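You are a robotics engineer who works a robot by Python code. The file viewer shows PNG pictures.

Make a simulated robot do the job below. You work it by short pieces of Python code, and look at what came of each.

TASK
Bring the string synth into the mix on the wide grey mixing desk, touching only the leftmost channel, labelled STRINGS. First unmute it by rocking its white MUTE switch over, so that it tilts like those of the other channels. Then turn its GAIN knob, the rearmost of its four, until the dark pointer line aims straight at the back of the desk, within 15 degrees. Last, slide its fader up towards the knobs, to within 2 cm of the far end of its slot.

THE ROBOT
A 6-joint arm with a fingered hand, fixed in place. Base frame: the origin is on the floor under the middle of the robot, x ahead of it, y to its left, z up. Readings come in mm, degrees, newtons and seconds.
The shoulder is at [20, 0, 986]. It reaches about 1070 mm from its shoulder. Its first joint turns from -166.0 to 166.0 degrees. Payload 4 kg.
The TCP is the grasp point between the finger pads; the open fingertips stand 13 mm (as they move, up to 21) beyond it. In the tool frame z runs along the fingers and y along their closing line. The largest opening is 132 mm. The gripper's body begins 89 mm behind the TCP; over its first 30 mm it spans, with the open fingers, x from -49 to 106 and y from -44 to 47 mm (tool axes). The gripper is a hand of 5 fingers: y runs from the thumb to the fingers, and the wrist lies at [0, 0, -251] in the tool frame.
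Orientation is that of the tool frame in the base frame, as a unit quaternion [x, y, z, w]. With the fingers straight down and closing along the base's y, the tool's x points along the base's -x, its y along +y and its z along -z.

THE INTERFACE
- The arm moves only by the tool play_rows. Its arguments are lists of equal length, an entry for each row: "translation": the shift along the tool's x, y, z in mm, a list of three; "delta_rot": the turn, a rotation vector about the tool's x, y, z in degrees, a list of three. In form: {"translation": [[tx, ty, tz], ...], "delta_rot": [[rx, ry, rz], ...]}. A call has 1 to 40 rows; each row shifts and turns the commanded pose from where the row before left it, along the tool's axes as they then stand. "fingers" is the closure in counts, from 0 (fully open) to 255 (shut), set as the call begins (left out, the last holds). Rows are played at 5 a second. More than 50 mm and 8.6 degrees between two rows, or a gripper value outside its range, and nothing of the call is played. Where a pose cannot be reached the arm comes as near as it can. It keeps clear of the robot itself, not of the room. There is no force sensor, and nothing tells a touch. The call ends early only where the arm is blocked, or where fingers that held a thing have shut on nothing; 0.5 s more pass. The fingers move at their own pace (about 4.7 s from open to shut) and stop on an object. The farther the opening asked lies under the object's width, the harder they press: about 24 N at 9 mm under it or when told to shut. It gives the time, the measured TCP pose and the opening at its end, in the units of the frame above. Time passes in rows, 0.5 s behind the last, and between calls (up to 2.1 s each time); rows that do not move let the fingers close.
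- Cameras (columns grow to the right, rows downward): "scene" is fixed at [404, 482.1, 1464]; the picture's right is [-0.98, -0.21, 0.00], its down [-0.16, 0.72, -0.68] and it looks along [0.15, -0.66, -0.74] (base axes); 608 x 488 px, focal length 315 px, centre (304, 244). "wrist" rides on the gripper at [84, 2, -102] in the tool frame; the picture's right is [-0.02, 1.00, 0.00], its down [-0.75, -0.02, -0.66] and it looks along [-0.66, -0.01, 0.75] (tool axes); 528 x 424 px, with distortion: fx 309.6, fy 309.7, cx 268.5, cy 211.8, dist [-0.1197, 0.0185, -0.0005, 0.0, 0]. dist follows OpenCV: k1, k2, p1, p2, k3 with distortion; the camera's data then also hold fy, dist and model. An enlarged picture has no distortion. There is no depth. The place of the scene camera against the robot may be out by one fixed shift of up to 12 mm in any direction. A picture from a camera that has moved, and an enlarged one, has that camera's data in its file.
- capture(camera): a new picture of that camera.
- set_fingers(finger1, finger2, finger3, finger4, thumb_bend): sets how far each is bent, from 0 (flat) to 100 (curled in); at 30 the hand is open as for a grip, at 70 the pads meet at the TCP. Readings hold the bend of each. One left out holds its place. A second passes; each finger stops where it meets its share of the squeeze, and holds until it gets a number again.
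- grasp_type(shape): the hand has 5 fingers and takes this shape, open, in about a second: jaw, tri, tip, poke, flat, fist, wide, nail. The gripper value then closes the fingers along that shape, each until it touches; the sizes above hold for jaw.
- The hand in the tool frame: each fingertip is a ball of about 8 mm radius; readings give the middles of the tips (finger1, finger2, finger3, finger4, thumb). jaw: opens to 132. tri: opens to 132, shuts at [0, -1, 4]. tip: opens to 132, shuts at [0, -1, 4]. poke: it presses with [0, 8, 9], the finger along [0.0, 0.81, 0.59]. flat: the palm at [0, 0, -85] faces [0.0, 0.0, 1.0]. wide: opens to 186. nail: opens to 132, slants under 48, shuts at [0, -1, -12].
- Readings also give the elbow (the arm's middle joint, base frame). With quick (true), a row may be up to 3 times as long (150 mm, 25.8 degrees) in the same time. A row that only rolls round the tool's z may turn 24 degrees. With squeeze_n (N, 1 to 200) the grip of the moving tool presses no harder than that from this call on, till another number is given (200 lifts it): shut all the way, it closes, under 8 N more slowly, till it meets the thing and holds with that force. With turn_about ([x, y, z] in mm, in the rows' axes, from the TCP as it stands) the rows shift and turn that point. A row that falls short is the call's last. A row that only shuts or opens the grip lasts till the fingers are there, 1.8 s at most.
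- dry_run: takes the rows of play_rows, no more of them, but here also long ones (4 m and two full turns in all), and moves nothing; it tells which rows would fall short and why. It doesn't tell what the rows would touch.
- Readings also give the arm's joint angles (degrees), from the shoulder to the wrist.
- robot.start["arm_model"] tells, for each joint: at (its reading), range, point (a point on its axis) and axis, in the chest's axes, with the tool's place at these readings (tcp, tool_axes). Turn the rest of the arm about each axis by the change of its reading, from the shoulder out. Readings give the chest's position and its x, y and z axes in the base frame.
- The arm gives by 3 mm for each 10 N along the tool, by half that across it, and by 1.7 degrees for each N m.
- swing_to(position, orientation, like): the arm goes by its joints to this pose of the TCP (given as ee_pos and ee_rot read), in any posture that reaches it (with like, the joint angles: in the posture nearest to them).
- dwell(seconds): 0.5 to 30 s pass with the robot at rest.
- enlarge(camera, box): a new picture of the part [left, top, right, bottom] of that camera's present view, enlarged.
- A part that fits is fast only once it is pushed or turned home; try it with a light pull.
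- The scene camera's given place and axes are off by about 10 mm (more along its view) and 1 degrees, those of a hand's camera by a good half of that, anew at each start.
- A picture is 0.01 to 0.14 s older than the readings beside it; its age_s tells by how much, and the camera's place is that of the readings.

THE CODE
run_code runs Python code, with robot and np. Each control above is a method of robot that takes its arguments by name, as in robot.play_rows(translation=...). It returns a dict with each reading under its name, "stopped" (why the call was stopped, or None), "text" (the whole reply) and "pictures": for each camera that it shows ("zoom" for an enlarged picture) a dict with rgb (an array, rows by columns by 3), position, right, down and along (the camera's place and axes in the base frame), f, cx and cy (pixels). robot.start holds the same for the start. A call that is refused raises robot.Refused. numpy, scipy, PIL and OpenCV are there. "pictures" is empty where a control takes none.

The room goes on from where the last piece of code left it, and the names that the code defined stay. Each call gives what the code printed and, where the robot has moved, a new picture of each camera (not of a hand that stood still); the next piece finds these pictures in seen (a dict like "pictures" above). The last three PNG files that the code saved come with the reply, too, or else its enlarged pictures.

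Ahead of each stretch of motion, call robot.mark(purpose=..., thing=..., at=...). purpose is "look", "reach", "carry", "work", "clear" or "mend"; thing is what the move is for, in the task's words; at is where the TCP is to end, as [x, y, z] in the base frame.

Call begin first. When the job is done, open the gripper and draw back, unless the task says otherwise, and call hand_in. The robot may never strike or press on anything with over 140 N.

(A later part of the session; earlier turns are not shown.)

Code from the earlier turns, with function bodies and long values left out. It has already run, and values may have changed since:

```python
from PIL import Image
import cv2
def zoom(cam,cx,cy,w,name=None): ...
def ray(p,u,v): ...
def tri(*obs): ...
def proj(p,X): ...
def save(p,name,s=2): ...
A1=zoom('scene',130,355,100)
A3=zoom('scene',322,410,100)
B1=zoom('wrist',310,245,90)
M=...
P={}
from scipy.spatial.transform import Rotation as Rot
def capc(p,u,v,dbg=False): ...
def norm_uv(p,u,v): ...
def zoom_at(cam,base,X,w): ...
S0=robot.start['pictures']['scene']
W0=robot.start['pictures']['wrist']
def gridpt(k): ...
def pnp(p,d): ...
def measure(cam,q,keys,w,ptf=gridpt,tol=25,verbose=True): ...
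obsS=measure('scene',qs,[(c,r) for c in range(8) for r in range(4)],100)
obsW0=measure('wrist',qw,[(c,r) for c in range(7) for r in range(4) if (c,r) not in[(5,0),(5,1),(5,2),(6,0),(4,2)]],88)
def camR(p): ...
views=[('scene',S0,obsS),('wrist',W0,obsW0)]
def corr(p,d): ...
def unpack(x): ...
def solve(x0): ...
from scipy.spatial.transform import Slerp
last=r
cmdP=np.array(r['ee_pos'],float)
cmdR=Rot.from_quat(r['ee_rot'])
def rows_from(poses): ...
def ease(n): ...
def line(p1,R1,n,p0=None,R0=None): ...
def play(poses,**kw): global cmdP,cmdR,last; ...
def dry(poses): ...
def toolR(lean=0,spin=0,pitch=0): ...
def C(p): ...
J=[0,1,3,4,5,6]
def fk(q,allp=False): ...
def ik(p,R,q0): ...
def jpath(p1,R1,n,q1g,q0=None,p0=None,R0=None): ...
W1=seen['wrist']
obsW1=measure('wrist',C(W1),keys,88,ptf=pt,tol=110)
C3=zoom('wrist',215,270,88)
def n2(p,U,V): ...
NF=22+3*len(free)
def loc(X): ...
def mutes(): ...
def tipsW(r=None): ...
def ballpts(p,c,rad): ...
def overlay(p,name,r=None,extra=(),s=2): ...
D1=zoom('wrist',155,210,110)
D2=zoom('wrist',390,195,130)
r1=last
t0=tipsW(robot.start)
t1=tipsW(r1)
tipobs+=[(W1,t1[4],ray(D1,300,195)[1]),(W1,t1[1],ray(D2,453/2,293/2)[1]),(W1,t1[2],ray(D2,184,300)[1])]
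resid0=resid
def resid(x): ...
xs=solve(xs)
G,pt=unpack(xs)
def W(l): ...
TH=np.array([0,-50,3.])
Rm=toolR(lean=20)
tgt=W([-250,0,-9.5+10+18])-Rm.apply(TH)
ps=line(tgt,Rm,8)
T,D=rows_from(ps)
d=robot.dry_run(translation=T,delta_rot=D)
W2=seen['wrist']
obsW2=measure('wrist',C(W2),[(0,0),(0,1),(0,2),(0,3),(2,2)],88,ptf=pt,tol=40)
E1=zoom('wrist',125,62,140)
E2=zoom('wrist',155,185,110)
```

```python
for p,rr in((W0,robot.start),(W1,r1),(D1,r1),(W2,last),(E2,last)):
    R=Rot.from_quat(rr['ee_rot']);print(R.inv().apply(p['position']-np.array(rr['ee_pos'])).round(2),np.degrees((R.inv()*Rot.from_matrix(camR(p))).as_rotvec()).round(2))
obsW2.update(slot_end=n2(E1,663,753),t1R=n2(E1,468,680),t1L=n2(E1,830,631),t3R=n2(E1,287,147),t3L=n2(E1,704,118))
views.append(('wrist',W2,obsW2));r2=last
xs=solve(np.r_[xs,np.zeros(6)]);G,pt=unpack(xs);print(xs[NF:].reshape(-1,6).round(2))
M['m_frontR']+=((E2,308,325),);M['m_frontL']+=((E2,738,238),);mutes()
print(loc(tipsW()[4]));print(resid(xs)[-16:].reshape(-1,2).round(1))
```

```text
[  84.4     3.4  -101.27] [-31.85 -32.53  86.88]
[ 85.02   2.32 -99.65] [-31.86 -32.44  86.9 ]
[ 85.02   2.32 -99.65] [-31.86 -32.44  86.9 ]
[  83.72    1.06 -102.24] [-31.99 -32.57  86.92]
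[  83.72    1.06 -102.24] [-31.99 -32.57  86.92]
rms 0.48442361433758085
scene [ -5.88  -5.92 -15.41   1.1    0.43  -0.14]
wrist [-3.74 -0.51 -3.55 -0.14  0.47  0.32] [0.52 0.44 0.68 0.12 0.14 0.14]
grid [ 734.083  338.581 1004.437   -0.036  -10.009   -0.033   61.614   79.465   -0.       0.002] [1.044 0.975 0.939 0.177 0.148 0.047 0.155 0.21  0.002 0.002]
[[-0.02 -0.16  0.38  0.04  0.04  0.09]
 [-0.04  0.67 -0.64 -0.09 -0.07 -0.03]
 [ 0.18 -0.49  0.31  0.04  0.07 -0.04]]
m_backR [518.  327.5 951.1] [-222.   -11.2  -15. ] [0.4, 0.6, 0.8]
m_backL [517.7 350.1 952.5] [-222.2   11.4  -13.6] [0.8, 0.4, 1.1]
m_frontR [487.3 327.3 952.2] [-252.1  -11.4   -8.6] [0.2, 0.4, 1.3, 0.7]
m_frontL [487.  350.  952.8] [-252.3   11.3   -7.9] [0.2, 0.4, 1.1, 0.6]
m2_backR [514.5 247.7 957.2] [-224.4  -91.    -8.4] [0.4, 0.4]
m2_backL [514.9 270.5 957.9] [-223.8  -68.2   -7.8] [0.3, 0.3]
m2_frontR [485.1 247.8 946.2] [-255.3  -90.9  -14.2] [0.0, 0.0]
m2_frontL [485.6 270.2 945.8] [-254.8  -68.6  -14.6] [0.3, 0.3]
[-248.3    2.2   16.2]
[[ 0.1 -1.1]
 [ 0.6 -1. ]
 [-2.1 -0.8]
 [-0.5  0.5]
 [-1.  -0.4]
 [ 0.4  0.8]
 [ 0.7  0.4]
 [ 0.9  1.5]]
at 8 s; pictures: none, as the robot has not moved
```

```python
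OFF=np.array([84.2,2.1,-101.5]);RC=Rot.from_rotvec(np.radians([-31.9,-32.51,86.9]))
fixes=[]
def reg(p,rr):
    R=Rot.from_quat(rr['ee_rot']);fixes.append((np.array(p['position']),0.4*np.array(p['position'])+0.6*(np.array(rr['ee_pos'])+R.apply(OFF))))
def F(p):
    q=dict(p)
    for a,b in fixes:
        if np.linalg.norm(a-p['position'])<1e-3: q['position']=b
    return q
reg(W0,robot.start);reg(W1,r1);reg(W2,r2)
views=[('scene',S0,obsS),('wrist',F(W0),obsW0),('wrist',F(W1),obsW1),('wrist',F(W2),obsW2)]
def C(p): return corr(p,xs[:6]) if np.linalg.norm(np.array(p['position'])-S0['position'])<1 else corr(F(p),xs[6:12])
nom=[[35,74,5],[12,74,5],[-12,74,5],[-35,74,5],[0,-76,3],[0,-50,3],[12,48.2,5],[-12,48.2,5]]
tip2=[(np.array(t,float),camR(p).T@d) for t,(p,X,d) in zip(nom,tipobs)]
def resid(x):
    G,pt=unpack(x);r=[];j=0
    for cam,p,o in views:
        if cam=='scene': d=x[:6]
        else:
            e=x[NF+6*j:NF+6*j+6];j+=1;d=x[6:12]+e;r+=list(e[:3]/0.8)+list(e[3:]/0.12)
        q=corr(p,d);R=camR(q)
        fs=1+(x[20] if cam=='scene' else x[21])
        X=(np.array([pt(k) for k in o])-q['position'])@R
        r+=list(((fs*X[:,:2]/X[:,2:]-np.array(list(o.values())))/0.0004).ravel())
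    r+=list(x[:3]/10)+list(x[3:6]/0.8)+list(x[6:9]/4)+list(x[9:12]/0.45)+list(x[20:22]/0.003)+[x[17]/0.05]
    Rc=RC.as_matrix();R2=Rc@Rot.from_rotvec(np.radians(x[9:12])).as_matrix()
    for X,dc in tip2:
        Y=R2.T@(X-OFF-Rc@x[6:9]);r+=list((Y[:2]-dc[:2]/dc[2]*Y[2])/0.6)
    return np.array(r)
xs=solve(xs);G,pt=unpack(xs);print(xs[NF:].reshape(-1,6).round(2));mutes()
print(loc(tipsW()[4]),loc(cmdP+cmdR.apply(TH)));print(resid(xs)[-16:].reshape(-1,2).round(1))
```

```text
rms 0.3694568164884518
scene [ -4.82  -5.48 -17.05   1.09   0.39  -0.14]
wrist [-3.29 -1.43 -3.7  -0.1   0.52  0.32] [0.52 0.49 0.48 0.18 0.16 0.14]
grid [ 733.985  339.387 1003.949   -0.013  -10.04    -0.      61.782   79.714    0.      -0.   ] [1.646 1.1   1.336 0.193 0.195 0.048 0.248 0.328 0.002 0.002]
[[ 0.25 -0.    0.32  0.01  0.05  0.08]
 [ 0.03  0.2  -0.48 -0.04 -0.03  0.02]
 [-0.26 -0.18  0.15  0.03  0.03 -0.08]]
m_backR [517.6 328.  950.3] [-222.4  -11.5  -15.1] [0.4, 0.6, 0.5]
m_backL [517.3 350.6 951.6] [-222.5   11.2  -13.8] [0.4, 0.4, 0.7]
m_frontR [487.  327.9 950.7] [-252.4  -11.5   -9.3] [0.3, 0.6, 0.6, 0.3]
m_frontL [486.6 350.8 951.5] [-252.7   11.3   -8.5] [0.3, 0.7, 0.5, 0.3]
m2_backR [514.  247.8 955.6] [-225.   -91.6   -9.3] [0.4, 0.4]
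m2_backL [514.5 270.7 956.3] [-224.4  -68.7   -8.7] [0.2, 0.2]
m2_frontR [484.5 248.  944.5] [-256.   -91.5  -15. ] [0.1, 0.1]
m2_frontL [485.1 270.4 944.2] [-255.5  -69.1  -15.5] [0.3, 0.3]
[-248.1    1.5   16.8] [-247.     0.2   15.5]
[[-0.  -0.4]
 [ 0.3 -0.6]
 [-0.2  1. ]
 [-0.4  0.4]
 [-0.1  0.6]
 [ 0.4 -0.5]
 [ 0.1 -0.7]
 [-0.2  0.2]]
at 8 s; pictures: none, as the robot has not moved
```

```python
tgt=W([-248,0,-5])-Rm.apply(TH)
robot.mark(purpose='work',thing='STRINGS MUTE switch',at=tgt.round(1).tolist())
r=play(line(tgt,Rm,6));print(loc(tipsW()[4]))
save(zoom('wrist',110,215,215),'c1.png')
```

```text
time: 9.9
ee_pos: [485.2, 386.0, 980.0]
ee_rot: [-0.014, 0.982, 0.166, 0.085]
width: 80.0
shape: tri
bend: [1.0, 46.0, 46.0, 1.0, 46.0]
fingertips: [[35.5, 102.7, -11.7], [12.0, 48.1, 5.2], [-12.5, 48.6, 5.2], [-35.2, 102.5, -12.1], [0.0, -48.6, 2.5]]
joint angles: [-33.4, 22.6, 0.0, 103.7, -13.0, 34.2, -48.9]
elbow: [197.9, 116.1, 1390.1]
joints allow a turn about the tool's z of: [220.0, -120.0]
chest position: [0.0, -1.9, 985.4]
chest axes: [[1.0, 0.0, 0.0001], [0.0, 1.0, 0.0001], [-0.0001, -0.0001, 1.0]]
stopped None err [-2.   0.6  4.6] [0.79 0.07 0.08]
[-249.2    1.5    1.5]
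at 10 s; pictures: scene, wrist, c1.png
```

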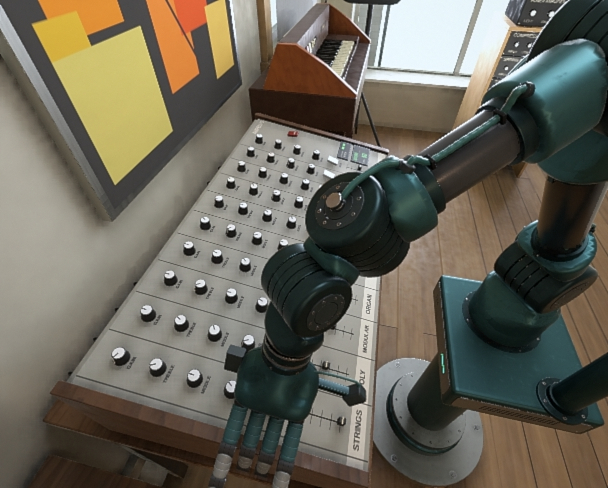

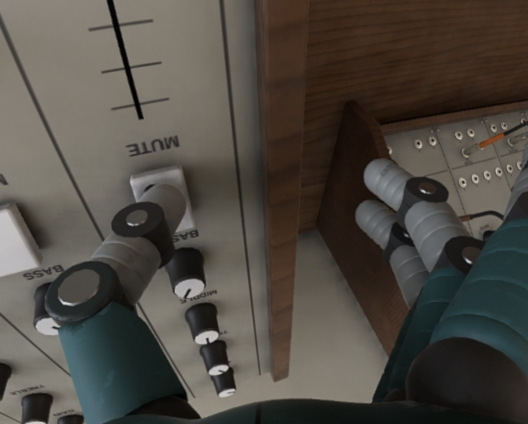

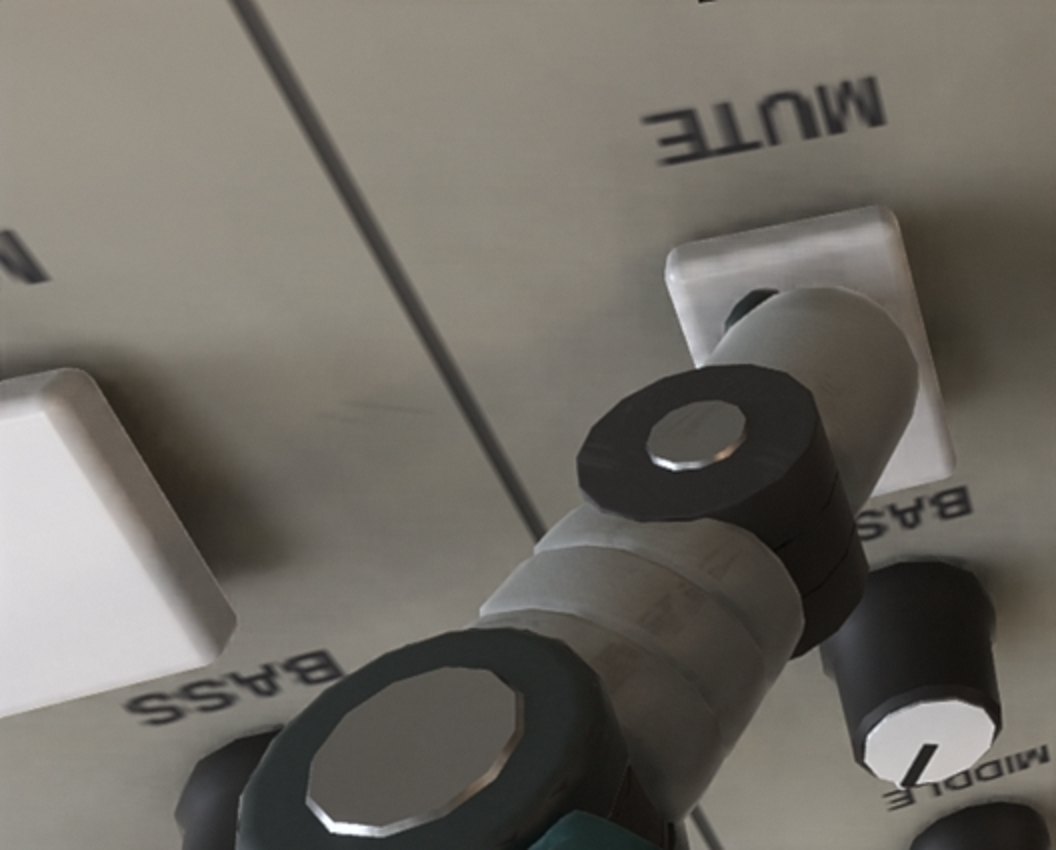

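```python
def rockpts(ang,c=(-238.7,0,-16.0)):
    out=[]
    for a in(-15.4,15.4):
        for b in(-11.4,11.4):
            out.append(W(np.array(c)+Rot.from_euler('y',ang,degrees=True).apply([a,b,4.2])))
    return out
def ovr(p,name):
    overlay(p,name,extra=rockpts(11));im=np.array(Image.open(name))
    for X in rockpts(-11)+rockpts(-11,(-238.7,-80,-16)):
        u,v=proj(C(p),X)[0];cv2.circle(im,(int(u*2),int(v*2)),4,(0,0,255),-1)
    u,v=proj(C(p),pt((0,3)))[0];cv2.circle(im,(int(u*2),int(v*2)),4,(255,0,255),-1)
    Image.fromarray(im).save(name)
ovr(zoom('wrist',125,225,200),'c1.png')
```

```text
at 10 s; pictures: c1.png
```

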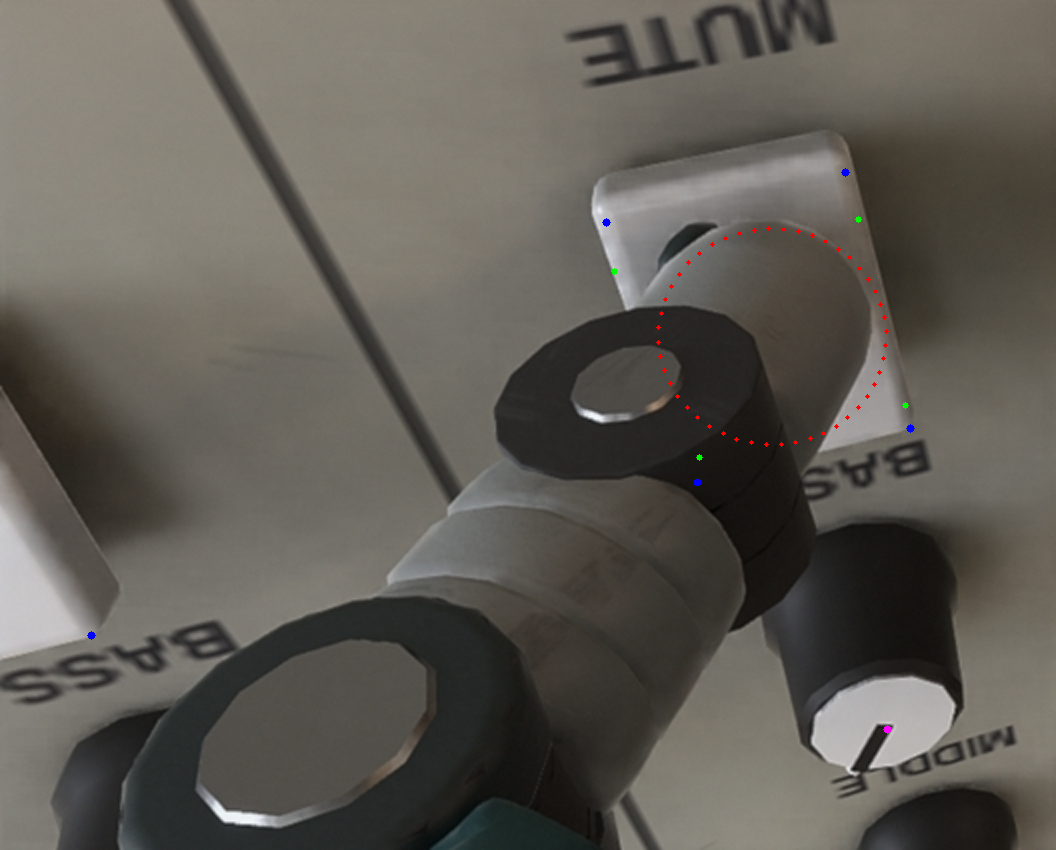

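```python
X,e=tri((C(S0),222/2,440/2),(C(W0),380/2,652/2));print('picture corner',X.round(),e)
X,e=tri((C(W0),853/2,255/2),(C(W1),306,76),(C(W2),339,97));print('synth corner',X.round(),e)
def onplane(p,u,v,h=0):
    o,d=ray(C(p),u,v);n=G[:,2];return G.T@(o+d*((W([0,0,h])-o)@n)/(d@n)-pt((0,0)))
for p,a,b in((A1,(466,461),(402,517)),(B1,(719,593),(772,606)),(C3,(382,637),(460,630))):
    d=onplane(p,b[0]/2,b[1]/2)-onplane(p,a[0]/2,a[1]/2);print('pointer',np.degrees(np.arctan2(d[1],d[0])).round(1))
KC=np.array([0,2.2,4.]);n=G[:,2];gp=W([0,0,-7])
rad=np.array([714,339,0.]);rad/=np.linalg.norm(rad);ax=np.cross(rad,[0,0,1.])
for ln in(0,2,4,6,8,10):
  for nm,axx in(('rad',ax),('u',G[:,0])):
    Rmid=Rot.from_rotvec(axx*np.radians(ln))*toolR(spin=7)
    o=[]
    for sp in(35,0,-35):
        R=Rot.from_rotvec(n*np.radians(sp))*Rmid
        q,e=ik(gp-R.apply(KC),R,[-31,52,0,45,20,75,-85]);o.append((q[J].round(0),round(float(e),1)))
    print(ln,nm,*o)
```

```text
picture corner [ 945.   59. 1007.] [9.3, 9.3]
synth corner [621. 609. 714.] [1.7, 1.5, 0.7]
pointer 70.0
pointer 71.5
pointer 70.3
0 rad (array([ -30.,   57.,   32.,   30.,   81., -133.]), 3.7) (array([-30.,  57.,  32.,  31.,  81., -98.]), 3.0) (array([-30.,  57.,  32.,  31.,  81., -63.]), 2.4)
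0 u (array([ -30.,   57.,   32.,   30.,   81., -133.]), 3.7) (array([-30.,  57.,  32.,  31.,  81., -98.]), 3.0) (array([-30.,  57.,  32.,  31.,  81., -63.]), 2.4)
2 rad (array([ -28.,   54.,   39.,   16.,   76., -120.]), 0.0) (array([-29.,  53.,  40.,  20.,  75., -88.]), 0.0) (array([-30.,  55.,  36.,  29.,  77., -61.]), 0.0)
2 u (array([ -29.,   58.,   30.,   24.,   83., -128.]), 0.1) (array([-28.,  54.,  38.,  14.,  78., -83.]), 0.0) (array([-28.,  53.,  41.,  15.,  75., -49.]), 0.0)
4 rad (array([ -27.,   51.,   44.,    8.,   72., -113.]), 0.0) (array([-29.,  51.,  45.,  15.,  70., -83.]), 0.0) (array([-31.,  52.,  42.,  26.,  72., -57.]), 0.0)
4 u (array([ -26.,   56.,   34.,    3.,   82., -109.]), 0.0) (array([-26.,  52.,  41.,   3.,  75., -74.]), 0.0) (array([-27.,  50.,  46.,   8.,  71., -43.]), 0.0)
6 rad (array([ -26.,   49.,   48.,    3.,   69., -109.]), 0.0) (array([-28.,  49.,  50.,  13.,  66., -81.]), 0.0) (array([-31.,  51.,  46.,  25.,  68., -55.]), 0.0)
6 u (array([-23.,  58.,  29., -21.,  84., -89.]), 0.3) (array([-24.,  52.,  43.,  -5.,  74., -68.]), 0.0) (array([-26.,  49.,  49.,   4.,  68., -40.]), 0.0)
8 rad (array([ -25.,   48.,   51.,   -1.,   65., -106.]), 0.0) (array([-28.,  47.,  54.,  11.,  62., -79.]), 0.0) (array([-31.,  49.,  49.,  25.,  65., -54.]), 0.0)
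8 u (array([-21.,  57.,  31., -27.,  82., -84.]), 6.7) (array([-23.,  51.,  45., -11.,  72., -64.]), 0.0) (array([-26.,  47.,  53.,   1.,  64., -38.]), 0.0)
10 rad (array([ -24.,   47.,   54.,   -4.,   62., -104.]), 0.0) (array([-28.,  45.,  57.,  10.,  58., -78.]), 0.0) (array([-32.,  48.,  52.,  25.,  61., -53.]), 0.0)
10 u (array([-20.,  57.,  33., -33.,  80., -80.]), 12.5) (array([-22.,  51.,  46., -16.,  70., -60.]), 0.0) (array([-25.,  46.,  56.,  -2.,  61., -36.]), 0.0)
at 10 s; pictures: none, as the robot has not moved
```

```python
def Rk(sp,ln=4.5): return Rot.from_rotvec(G[:,2]*np.radians(sp))*Rot.from_rotvec(ax*np.radians(ln))*toolR(spin=5)
def bez(c,R0,R1,n,rs=(0,1)):
    sl=Slerp([0,1],Rot.concatenate([R0,R1]));c=np.array(c);out=[]
    tt=np.linspace(0,1,400)[:,None];B=(1-tt)**3*c[0]+3*(1-tt)**2*tt*c[1]+3*(1-tt)*tt**2*c[2]+tt**3*c[3]
    L=np.r_[0,np.cumsum(np.linalg.norm(np.diff(B,axis=0),axis=1))];L/=L[-1]
    for s in ease(n):
        out.append((np.array([np.interp(s,L,B[:,i]) for i in range(3)]),sl(float(np.clip((s-rs[0])/(rs[1]-rs[0]),0,1)))))
    return out
Rh=Rk(35,6);ph=W([0,0,33])-Rh.apply(KC)
ps=bez([cmdP,cmdP+n*75,ph+n*25-G[:,0]*70,ph],cmdR,Rh,14,(0.08,1))
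q=np.array(last['joint angles'])
for p,R in ps:
    q,e=ik(p,R,q);print(q[J].round(0),round(e,1),loc(p+R.apply([0,-50,3])),loc(p+R.apply([0,-30,3])))
T,D=rows_from(ps);d=robot.dry_run(translation=T,delta_rot=D);print(d['text'],np.linalg.norm(T,axis=1).max(),np.linalg.norm(D,axis=1).max())
```

```text
[-33.  23. 104. -14.  34. -49.] 0.0 [-247.8   -0.    -0.9] [-247.8   18.7    5.9]
[-33.  22. 103. -14.  35. -49.] 0.0 [-245.1   -0.8   10.1] [-245.1   18.    17. ]
[-32.  22. 100. -14.  39. -50.] 0.0 [-233.5   -3.6   24.5] [-234.    15.2   31.1]
[-32.  23.  96. -14.  43. -54.] 0.0 [-211.5   -8.7   36.4] [-213.2   10.2   42.6]
[-30.  24.  91. -14.  47. -59.] 0.0 [-183.3  -14.8   44. ] [-186.5    4.1   49.6]
[-29.  27.  85. -13.  51. -64.] 0.0 [-151.8  -21.1   48. ] [-156.5   -2.3   53. ]
[-28.  30.  79. -12.  55. -70.] 0.0 [-118.8  -27.    49.3] [-125.    -8.5   53.6]
[-27.  33.  73. -10.  59. -77.] 0.0 [-85.9 -32.1  48.6] [-93.7 -14.   52.1]
[-27.  36.  67.  -8.  63. -84.] 0.0 [-54.6 -36.2  46.4] [-63.7 -18.6  49.2]
[-26.  39.  61.  -5.  66. -90.] 0.0 [-26.1 -39.   43.2] [-36.5 -22.   45.3]
[-26.  43.  55.  -3.  69. -96.] 0.0 [ -1.9 -40.5  39.5] [-13.3 -24.1  41.1]
[ -26.   45.   49.    0.   71. -102.] 0.0 [ 16.9 -40.9  35.9] [  4.7 -25.   37.1]
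[ -26.   48.   45.    3.   73. -106.] 0.0 [ 29.  -40.5  33.2] [ 16.4 -25.   34. ]
[ -26.   48.   44.    4.   74. -108.] 0.0 [ 33.2 -40.3  32.1] [ 20.5 -24.9  32.8]
every row is in reach
fingertips at the last pose, as now bent (base frame): [[634.0, 395.0, 1036.0], [690.0, 368.0, 1029.0], [708.0, 384.0, 1034.0], [686.0, 439.0, 1052.0], [760.0, 301.0, 1041.0]] 29.837844761309416 4.940128494280285
at 10 s; pictures: scene, wrist
```

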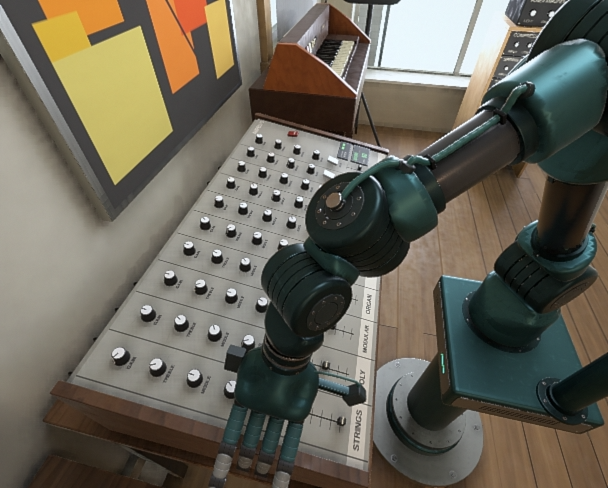

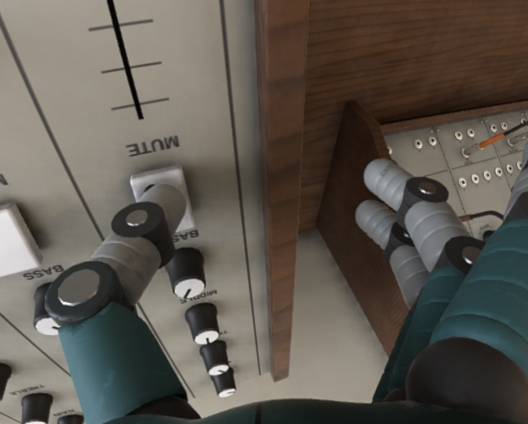

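```python
p1=cmdP+n*28
robot.mark(purpose='clear',thing='STRINGS MUTE switch',at=p1.round(1).tolist())
r=play(line(p1,cmdR,3));ovr(zoom('wrist',110,200,200),'c1.png')
ps=bez([cmdP,cmdP+n*35+G[:,0]*15,ph+n*25-G[:,0]*70,ph],cmdR,Rh,13)
robot.mark(purpose='reach',thing='STRINGS GAIN knob',at=ph.round(1).tolist())
r=play(ps,fingers=170)
```

```text
time: 10.9
ee_pos: [481.6, 386.1, 1003.3]
ee_rot: [-0.014, 0.982, 0.172, 0.084]
width: 80.8
shape: tri
bend: [1.0, 46.0, 46.0, 1.0, 46.0]
fingertips: [[35.5, 102.7, -11.7], [12.0, 48.1, 5.2], [-12.5, 48.6, 5.2], [-35.2, 102.5, -12.1], [-0.1, -50.5, 2.4]]
joint angles: [-33.3, 20.7, 0.0, 102.4, -14.2, 37.0, -47.8]
elbow: [187.5, 107.0, 1397.2]
joints allow a turn about the tool's z of: [220.0, -120.0]
chest position: [0.1, -1.8, 985.4]
chest axes: [[1.0, 0.0, 0.0], [0.0, 1.0, 0.0], [0.0, 0.0, 1.0]]
stopped None err [-0.7  0.7  0.3] [0.12 0.17 0.16]
time: 13.9
ee_pos: [728.1, 338.4, 1040.3]
ee_rot: [-0.34, 0.933, 0.003, 0.12]
width: 44.5
shape: tri
bend: [2.0, 57.0, 57.0, 2.0, 56.0]
fingertips: [[35.5, 101.4, -10.5], [11.8, 29.7, 4.9], [-11.4, 30.0, 5.4], [-35.1, 101.2, -11.5], [0.2, -32.0, 3.0]]
joint angles: [-26.3, 48.3, 0.0, 44.0, 4.2, 73.9, -107.9]
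elbow: [347.8, 163.8, 1258.1]
joints allow a turn about the tool's z of: [280.0, -60.0]
chest position: [0.1, -1.8, 985.4]
chest axes: [[1.0, 0.0, 0.0], [0.0, 1.0, 0.0], [0.0, 0.0, 1.0]]
stopped None err [-0.6  1.1 -0.2] [ 0.01  0.25 -0.06]
at 14 s; pictures: scene, wrist, c1.png
```

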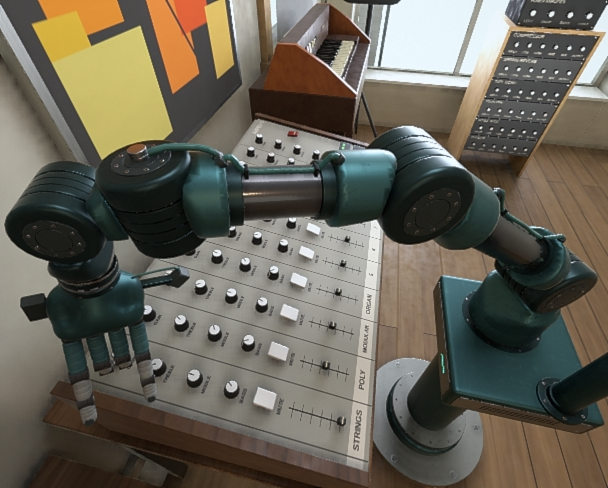

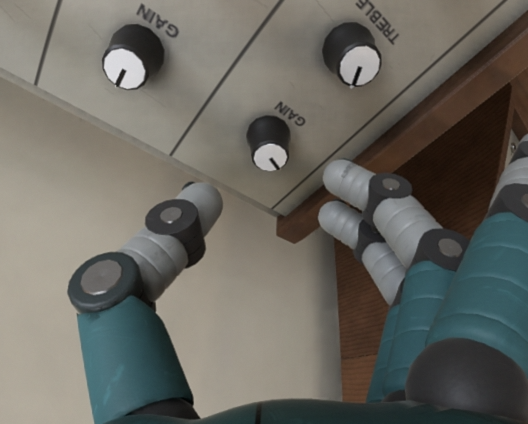

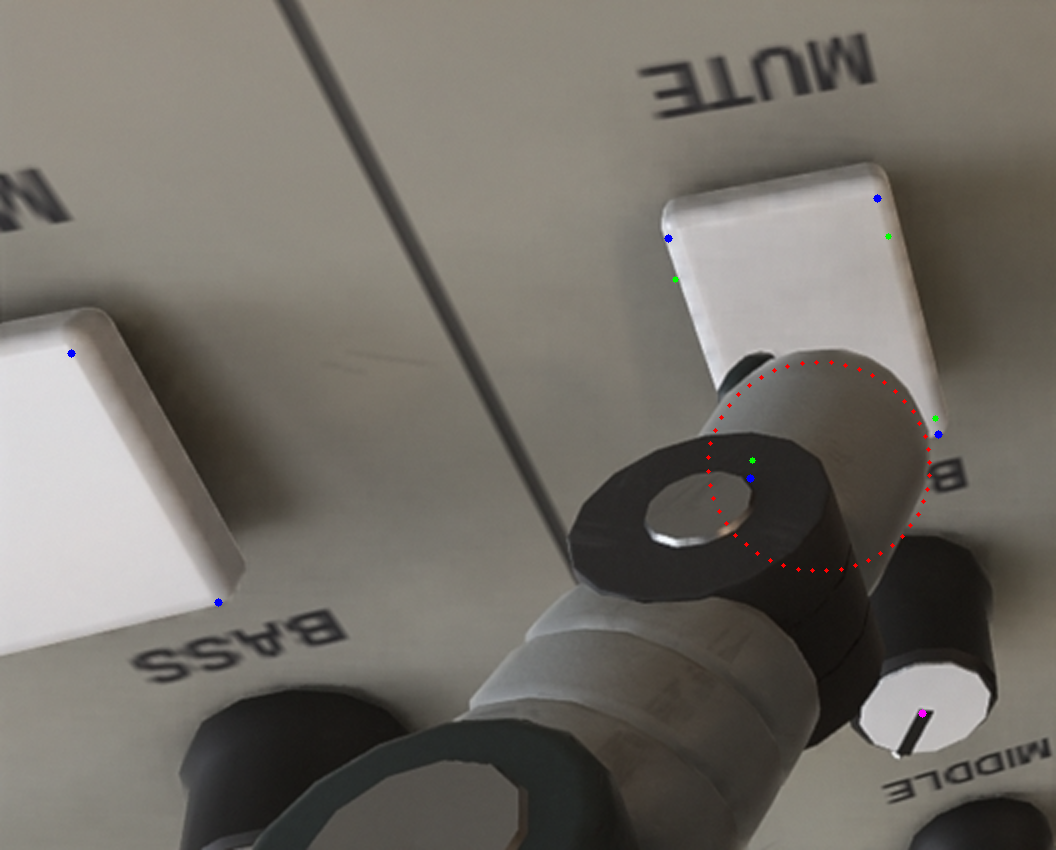

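```python
W3=seen['wrist'];r3=last;reg(W3,r3)
obsW3=measure('wrist',C(W3),[(0,0),(0,1),(1,0)],110,ptf=pt,tol=60);print(obsW3.keys())
views.append(('wrist',F(W3),obsW3))
xs=solve(np.r_[xs,np.zeros(6)]);G,pt=unpack(xs);print(xs[NF:].reshape(-1,6).round(2))
print([loc(t) for t in tipsW()])
F1=zoom('wrist',270,175,230);overlay(F1,'c1.png',extra=[pt((0,0)),W([0,0,-23]),pt('line1_end')])
F2=zoom('scene',115,365,130);overlay(F2,'c2.png',extra=[pt((0,0)),pt((0,1))])
save(zoom('scene',275,360,150),'c3.png')
```

```text
dict_keys([(0, 0), (0, 1), (1, 0)])
rms 0.3665204362120517
scene [ -5.17  -5.67 -17.64   1.08   0.37  -0.17]
wrist [-3.38 -1.36 -3.68 -0.08  0.55  0.31] [0.47 0.39 0.48 0.13 0.14 0.11]
grid [ 735.085  339.703 1003.321    0.028  -10.024    0.002   61.938   79.9     -0.      -0.   ] [0.95  0.744 0.832 0.144 0.135 0.048 0.167 0.224 0.002 0.002]
[[ 0.1   0.21  0.17 -0.01  0.04  0.06]
 [ 0.09  0.21 -0.34 -0.04 -0.03  0.02]
 [-0.26 -0.36  0.52  0.03  0.04 -0.08]
 [ 0.14 -0.05 -0.35  0.02 -0.    0.02]]
[array([-92.9,  53.3,  48.4]), array([-28.2,  14.5,  32.7]), array([-10.6,  29.5,  34.4]), array([-38.6,  97.8,  56. ]), array([ 20. , -25.8,  33.5])]
at 14 s; pictures: c1.png, c2.png, c3.png
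```

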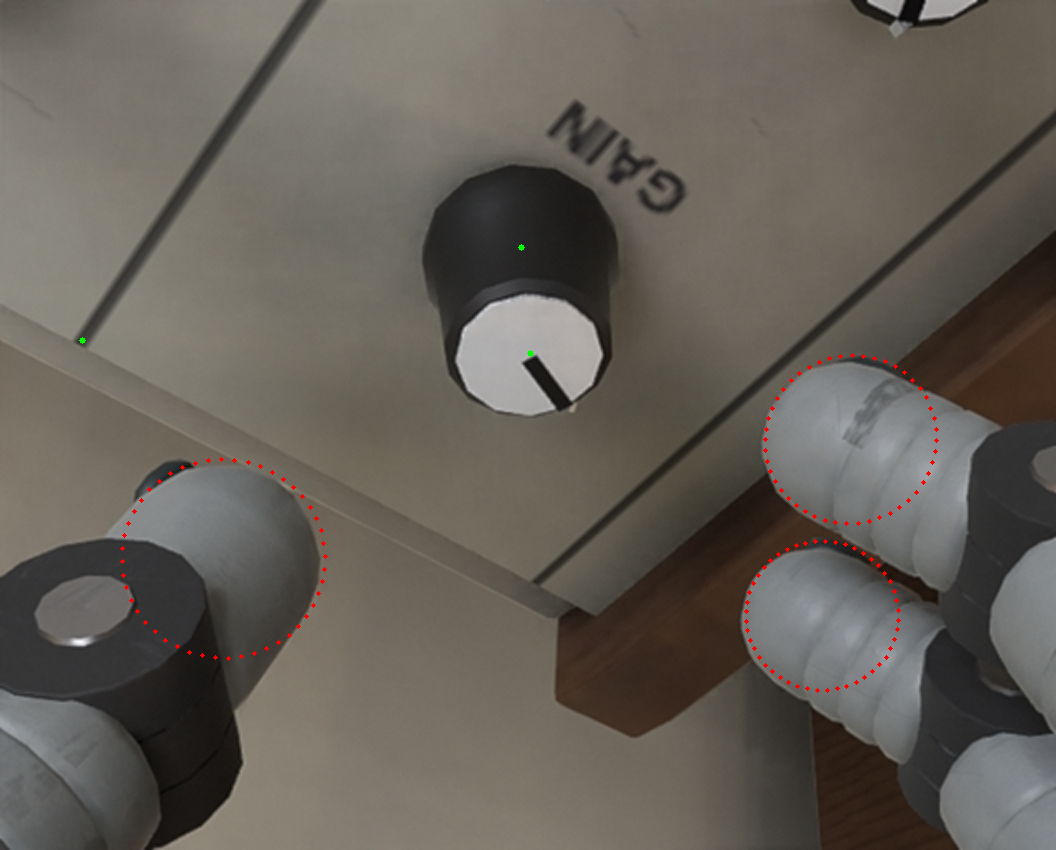

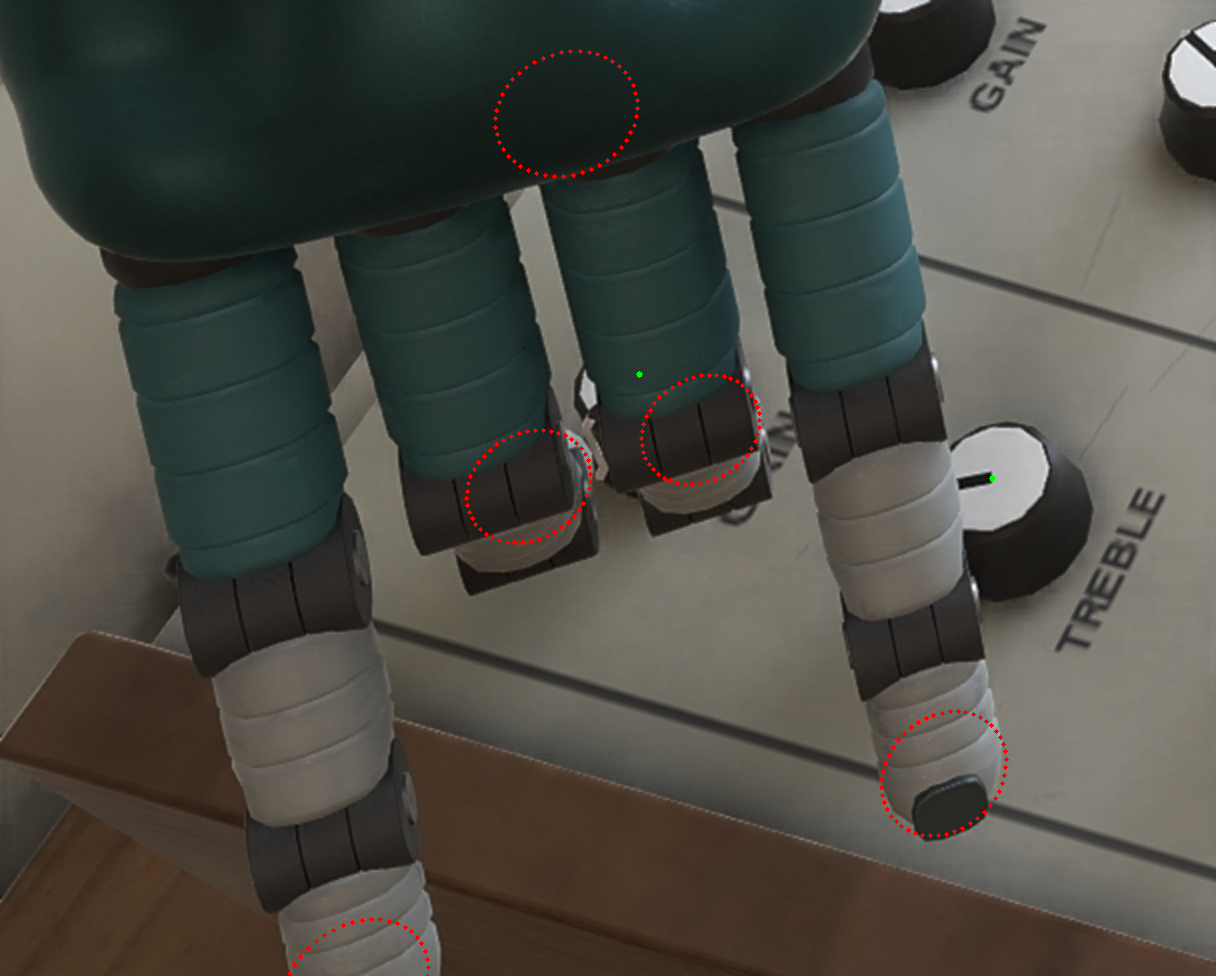

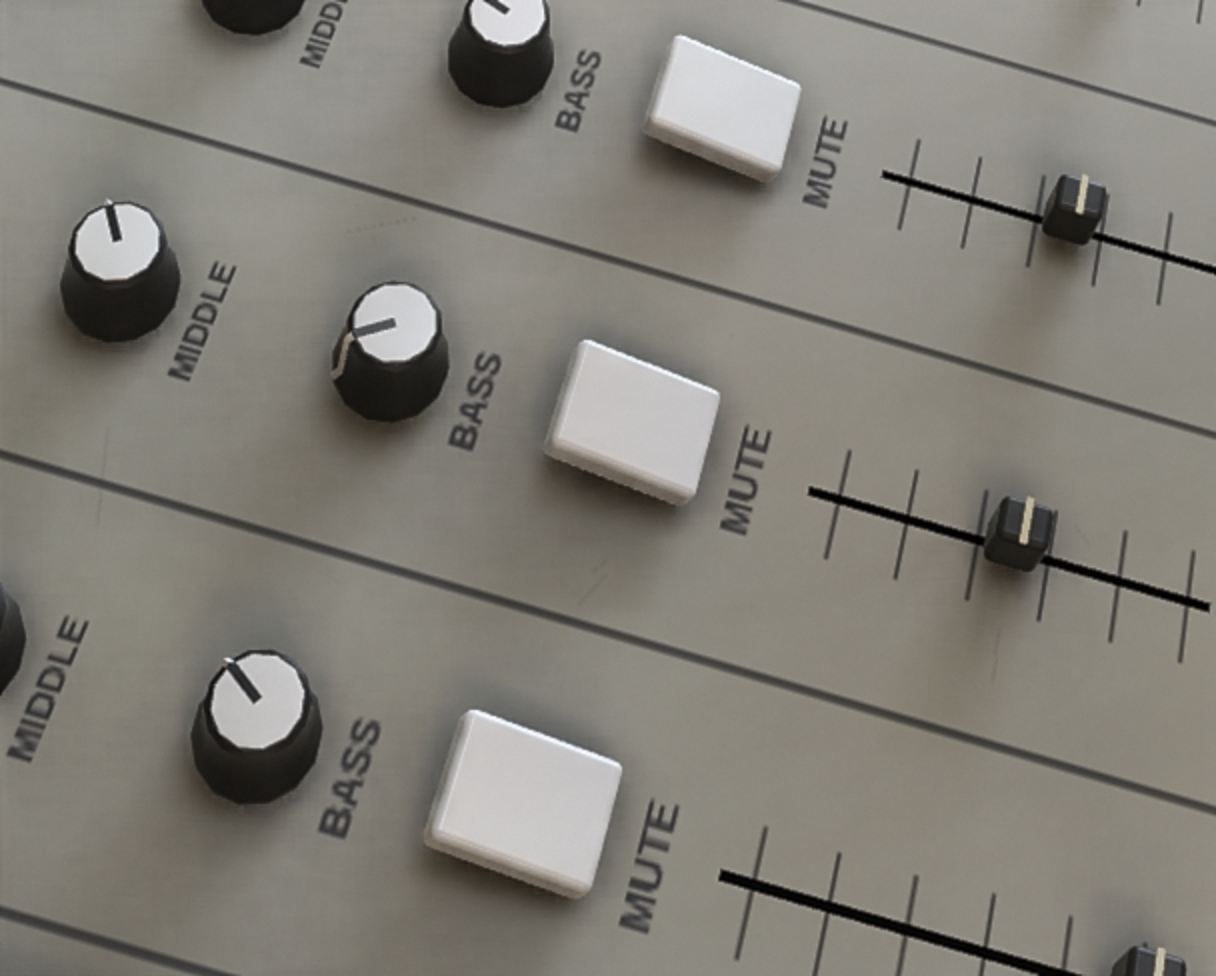

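```python
BIAS=np.array([-0.6,0.9,0.3]);n=G[:,2]
gp=W([0,0,-7.5])-BIAS;Rg=Rk(35);pg=gp-Rg.apply(KC)
robot.mark(purpose='reach',thing='STRINGS GAIN knob',at=pg.round(1).tolist())
r=play(line(pg,Rg,6));print([loc(t) for t in tipsW()])
if r['stopped'] is None and np.linalg.norm(np.array(r['ee_pos'])-pg)<3:
    r=play([(cmdP,cmdR)]*2,fingers=255,squeeze_n=14);print([loc(t) for t in tipsW()])
F1=zoom('wrist',270,205,170);overlay(F1,'c1.png',extra=[pt((0,0))])
```

```text
time: 15.6
ee_pos: [738.3, 338.6, 1000.0]
ee_rot: [-0.34, 0.934, -0.004, 0.111]
width: 44.5
shape: tri
bend: [2.0, 57.0, 57.0, 2.0, 56.0]
fingertips: [[35.5, 101.4, -10.5], [11.8, 29.7, 4.9], [-11.4, 30.0, 5.4], [-35.1, 101.2, -11.5], [0.2, -32.0, 3.0]]
joint angles: [-26.5, 51.1, 0.0, 44.6, 6.2, 71.6, -109.7]
elbow: [359.3, 167.1, 1239.9]
joints allow a turn about the tool's z of: [280.0, -60.0]
chest position: [0.1, -1.8, 985.4]
chest axes: [[1.0, 0.0, 0.0], [0.0, 1.0, 0.0], [0.0, 0.0, 1.0]]
stopped None err [0.8 1.8 0.3] [-0.09  0.09  0.03]
[array([-89.8,  53.6,   7. ]), array([-25.3,  14.6,  -8.7]), array([-7.6, 29.6, -7.5]), array([-35.5,  98.3,  13.1]), array([ 23. , -25.6,  -7.8])]
time: 18.2
ee_pos: [738.3, 338.9, 999.5]
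ee_rot: [-0.341, 0.934, -0.005, 0.109]
width: 14.9
shape: tri
bend: [17.0, 67.0, 67.0, 17.0, 65.0]
fingertips: [[34.7, 87.1, 0.4], [12.0, 14.3, 4.4], [-11.9, 12.7, 5.0], [-35.2, 86.8, 0.2], [-0.5, -16.4, 1.8]]
joint angles: [-26.5, 51.1, 0.0, 44.6, 6.1, 71.6, -109.6]
elbow: [361.0, 168.2, 1237.8]
joints allow a turn about the tool's z of: [280.0, -60.0]
chest position: [0.1, -1.8, 985.4]
chest axes: [[1.0, 0.0, 0.0], [0.0, 1.0, 0.0], [0.0, 0.0, 1.0]]
stopped None err [ 0.8  2.1 -0.2] [-0.07  0.34 -0.09]
[array([-79.9,  44. ,  -4.6]), array([-15.7,   2.8,  -9.1]), array([ 3.7, 16.9, -8.1]), array([-26. ,  88.3,   0.3]), array([ 13.4, -13. ,  -6.5])]
at 18 s; pictures: scene, wrist, c1.png
```

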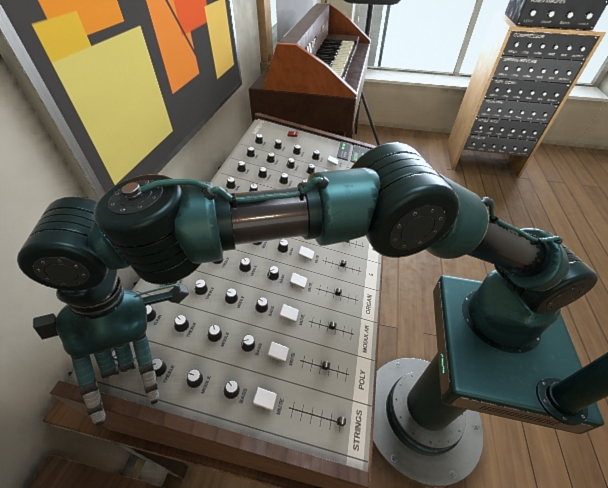

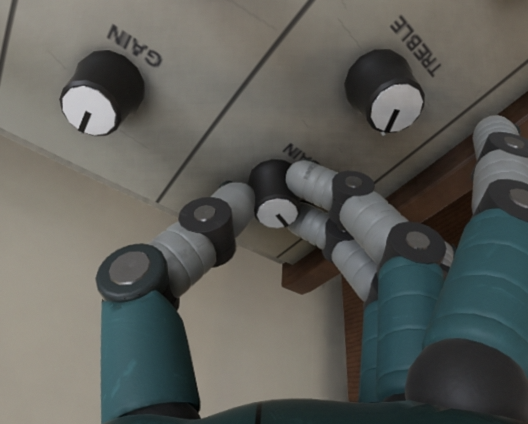

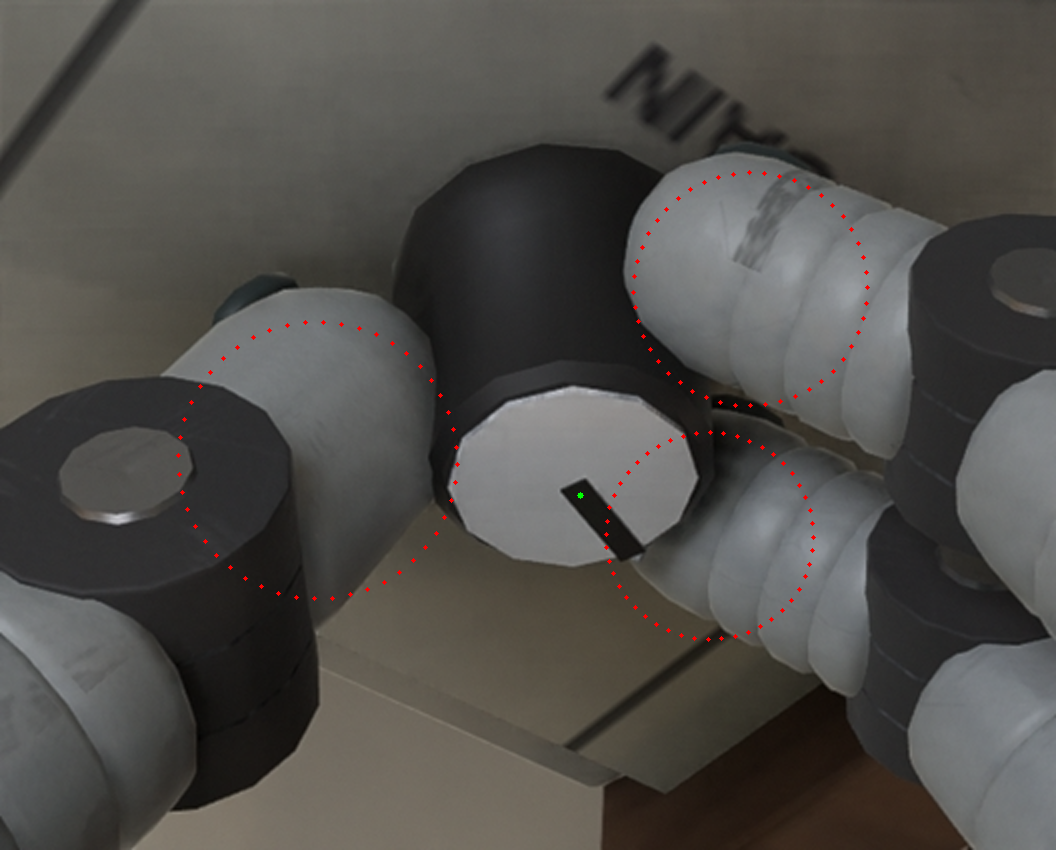

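```python
X,e=tri((C(C3),866/2,694/2),(C(B1),1012/2,813/2),(C(F2),88/2,632/2),(C(W3),277,234));print('cheek corner',loc(X),e)
def onv(p,u,v,vv):
    o,d=ray(C(p),u,v);m=G[:,1];return loc(o+d*((W([0,vv,0])-o)@m)/(d@m))
vv=loc(X)[1]
print(onv(F2,400/2,719/2,vv),onv(F2,1160/2,961/2,vv),onv(A3,0,888/2,vv),onv(A3,290/2,973/2,vv))
def turnposes(total,N,lift=2.0):
    out=[];az=np.radians(135);dirv=G@np.array([np.cos(az),np.sin(az),0]);a2=np.cross(dirv,n)
    for s in ease(N):
        R=Rot.from_rotvec(a2*np.radians(lift)*min(1,s/0.12)*min(1,(1-s)/0.55))*Rot.from_rotvec(n*np.radians(total*s))*Rg
        out.append((gp-R.apply(KC),R))
    return out
ps=turnposes(-71,14);q=np.array(last['joint angles'])
for p,R in ps:
    q,e=ik(p,R,q);print(q[J].round(0),round(e,1),loc(p+BIAS+R.apply([35,87,0.4])),loc(p+BIAS+R.apply([-35,87,.3])))
dry(ps)
```

```text
cheek corner [ 60.2  55.8 -14.3] [0.7, 0.5, 0.3, 0.2]
[ 6.  55.8 -8.9] [-117.3   55.8  -21.2] [-268.5   55.8   -9.4] [-304.7   55.8   -8.9]
[ -26.   51.   45.    6.   72. -108.] 0.0 [-80.4  44.2  -3.8] [-25.8  87.7   1.4]
[ -26.   51.   45.    4.   72. -104.] 0.0 [-78.   48.1  -2.8] [-21.3  88.8   2.3]
[-26.  51.  44.   2.  72. -98.] 0.0 [-74.   54.   -1.1] [-14.2  90.    3.6]
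[-26.  51.  45.   3.  72. -93.] 0.0 [-68.3  61.1  -1. ] [-5.2 91.   3.4]
[-26.  51.  45.   5.  71. -88.] 0.0 [-60.7  68.5  -1. ] [ 5.4 91.   3.2]
[-27.  51.  45.   7.  71. -82.] 0.0 [-51.6  75.7  -1. ] [16.9 89.7  2.9]
[-27.  51.  46.   9.  71. -76.] 0.0 [-41.2  81.8  -1.4] [28.5 86.7  2.4]
[-28.  51.  45.  12.  71. -71.] 0.0 [-30.1  86.6  -2.1] [39.7 82.3  1.8]
[-29.  51.  45.  16.  70. -66.] 0.0 [-19.   89.7  -2.8] [49.7 76.7  1.4]
[-29.  51.  45.  19.  71. -62.] 0.0 [-8.5 91.3 -3.3] [58.2 70.5  1.2]
[-30.  52.  44.  22.  71. -59.] 0.0 [ 0.6 91.7 -3.7] [64.9 64.4  1. ]
[-30.  52.  43.  24.  71. -56.] 0.0 [ 7.7 91.4 -4. ] [69.6 59.2  1. ]
[-30.  52.  42.  26.  71. -54.] 0.0 [12.3 90.9 -4.1] [72.5 55.6  1. ]
[-31.  52.  42.  26.  72. -54.] 0.0 [13.9 90.7 -4.2] [73.5 54.3  1. ]
every row is in reach
fingertips at the last pose, as now bent (base frame): [[750.0, 431.0, 1001.0], [733.0, 357.0, 993.0], [752.0, 343.0, 998.0], [808.0, 395.0, 1016.0], [727.0, 324.0, 995.0]] max 0.3 7.6
at 18 s; pictures: scene, wrist
```

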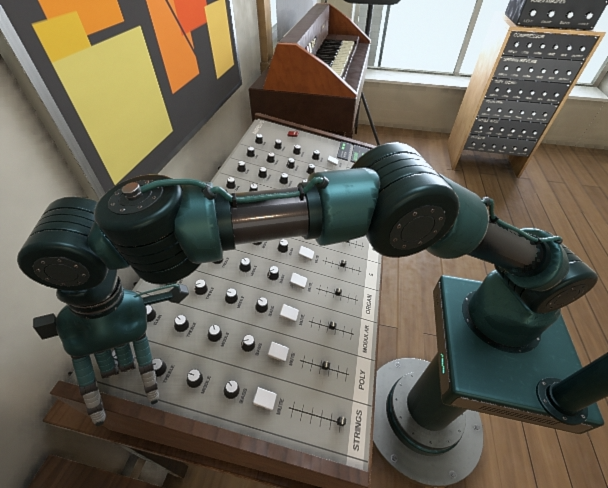

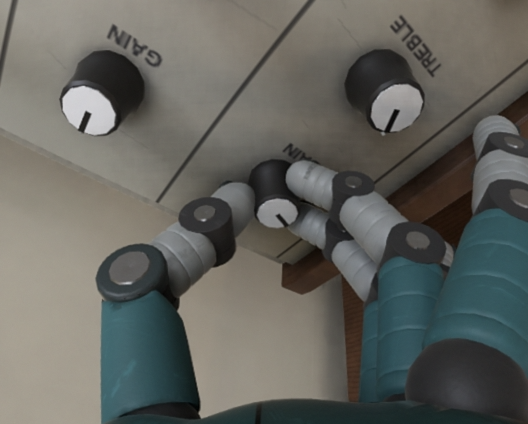

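```python
robot.mark(purpose='work',thing='STRINGS GAIN knob',at=pg.round(1).tolist())
last=robot.set_fingers(finger1=0,finger4=0);print(last['text']);print([loc(t) for t in tipsW()])
```

```text
time: 19.1
ee_pos: [738.3, 338.9, 999.5]
ee_rot: [-0.341, 0.934, -0.005, 0.109]
width: 108.7
shape: fingers
bend: [2.0, 67.0, 67.0, 3.0, 65.0]
fingertips: [[34.7, 102.1, -10.2], [12.0, 14.3, 4.4], [-11.9, 12.7, 5.0], [-35.2, 100.4, -9.6], [-0.5, -16.4, 1.8]]
joint angles: [-26.5, 51.1, 0.0, 44.6, 6.0, 71.6, -109.6]
elbow: [361.0, 168.2, 1237.8]
chest position: [0.1, -1.8, 985.4]
chest axes: [[1.0, 0.0, 0.0], [0.0, 1.0, 0.0], [0.0, 0.0, 1.0]]
[array([-89.8,  54.8,   6.4]), array([-15.7,   2.8,  -9.1]), array([ 3.7, 16.9, -8.1]), array([-35.1,  98.1,  10.5]), array([ 13.4, -13. ,  -6.5])]
at 19 s; pictures: scene, wrist
```

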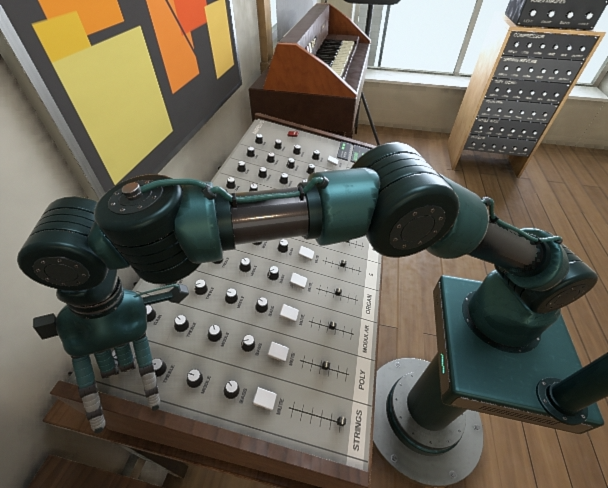

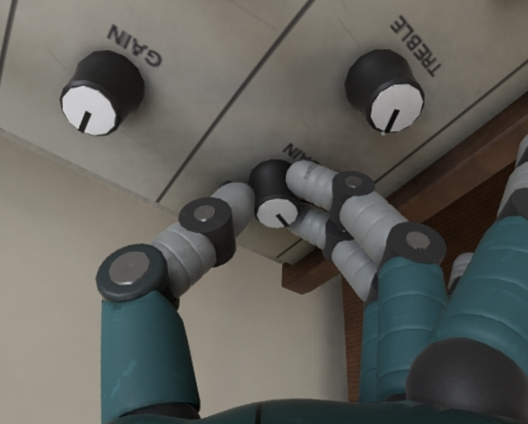

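```python
d=onplane(F1,634/2,556/2)-onplane(F1,573/2,485/2);a0=np.degrees(np.arctan2(d[1],d[0]));print('pointer',a0)
ps=turnposes(-71,14,lift=0)
robot.mark(purpose='work',thing='STRINGS GAIN knob',at=ps[-1][0].round(1).tolist())
r=play(ps);print([loc(t) for t in tipsW()])
F3=zoom('wrist',270,205,130);overlay(F3,'c1.png',extra=[pt((0,0)),W([9,0,0])])
```

```text
pointer 70.03896817230155
time: 22.4
ee_pos: [736.1, 338.3, 999.4]
ee_rot: [0.271, 0.954, 0.027, 0.122]
width: 110.6
shape: fingers
bend: [0.0, 67.0, 67.0, 0.0, 65.0]
fingertips: [[35.9, 103.0, -13.5], [12.0, 14.3, 4.4], [-11.9, 12.7, 5.0], [-34.4, 103.6, -12.8], [-0.2, -15.8, 1.4]]
joint angles: [-30.5, 52.6, 0.0, 42.0, 26.2, 71.7, -53.7]
elbow: [352.0, 196.1, 1230.3]
joints allow a turn about the tool's z of: [220.0, -120.0]
chest position: [0.1, -1.8, 985.4]
chest axes: [[1.0, 0.0, -0.0001], [0.0, 1.0, 0.0], [0.0001, 0.0, 1.0]]
stopped None err [1.2 1.3 0.1] [0.03 0.09 0.33]
[array([ 22.8, 105.3,   9.6]), array([-2. , 17. , -8.9]), array([17.4,  3.1, -7.8]), array([82.8, 68.9, 14. ]), array([ -7.7, -15. ,  -5.8])]
at 22 s; pictures: scene, wrist, c1.png
```

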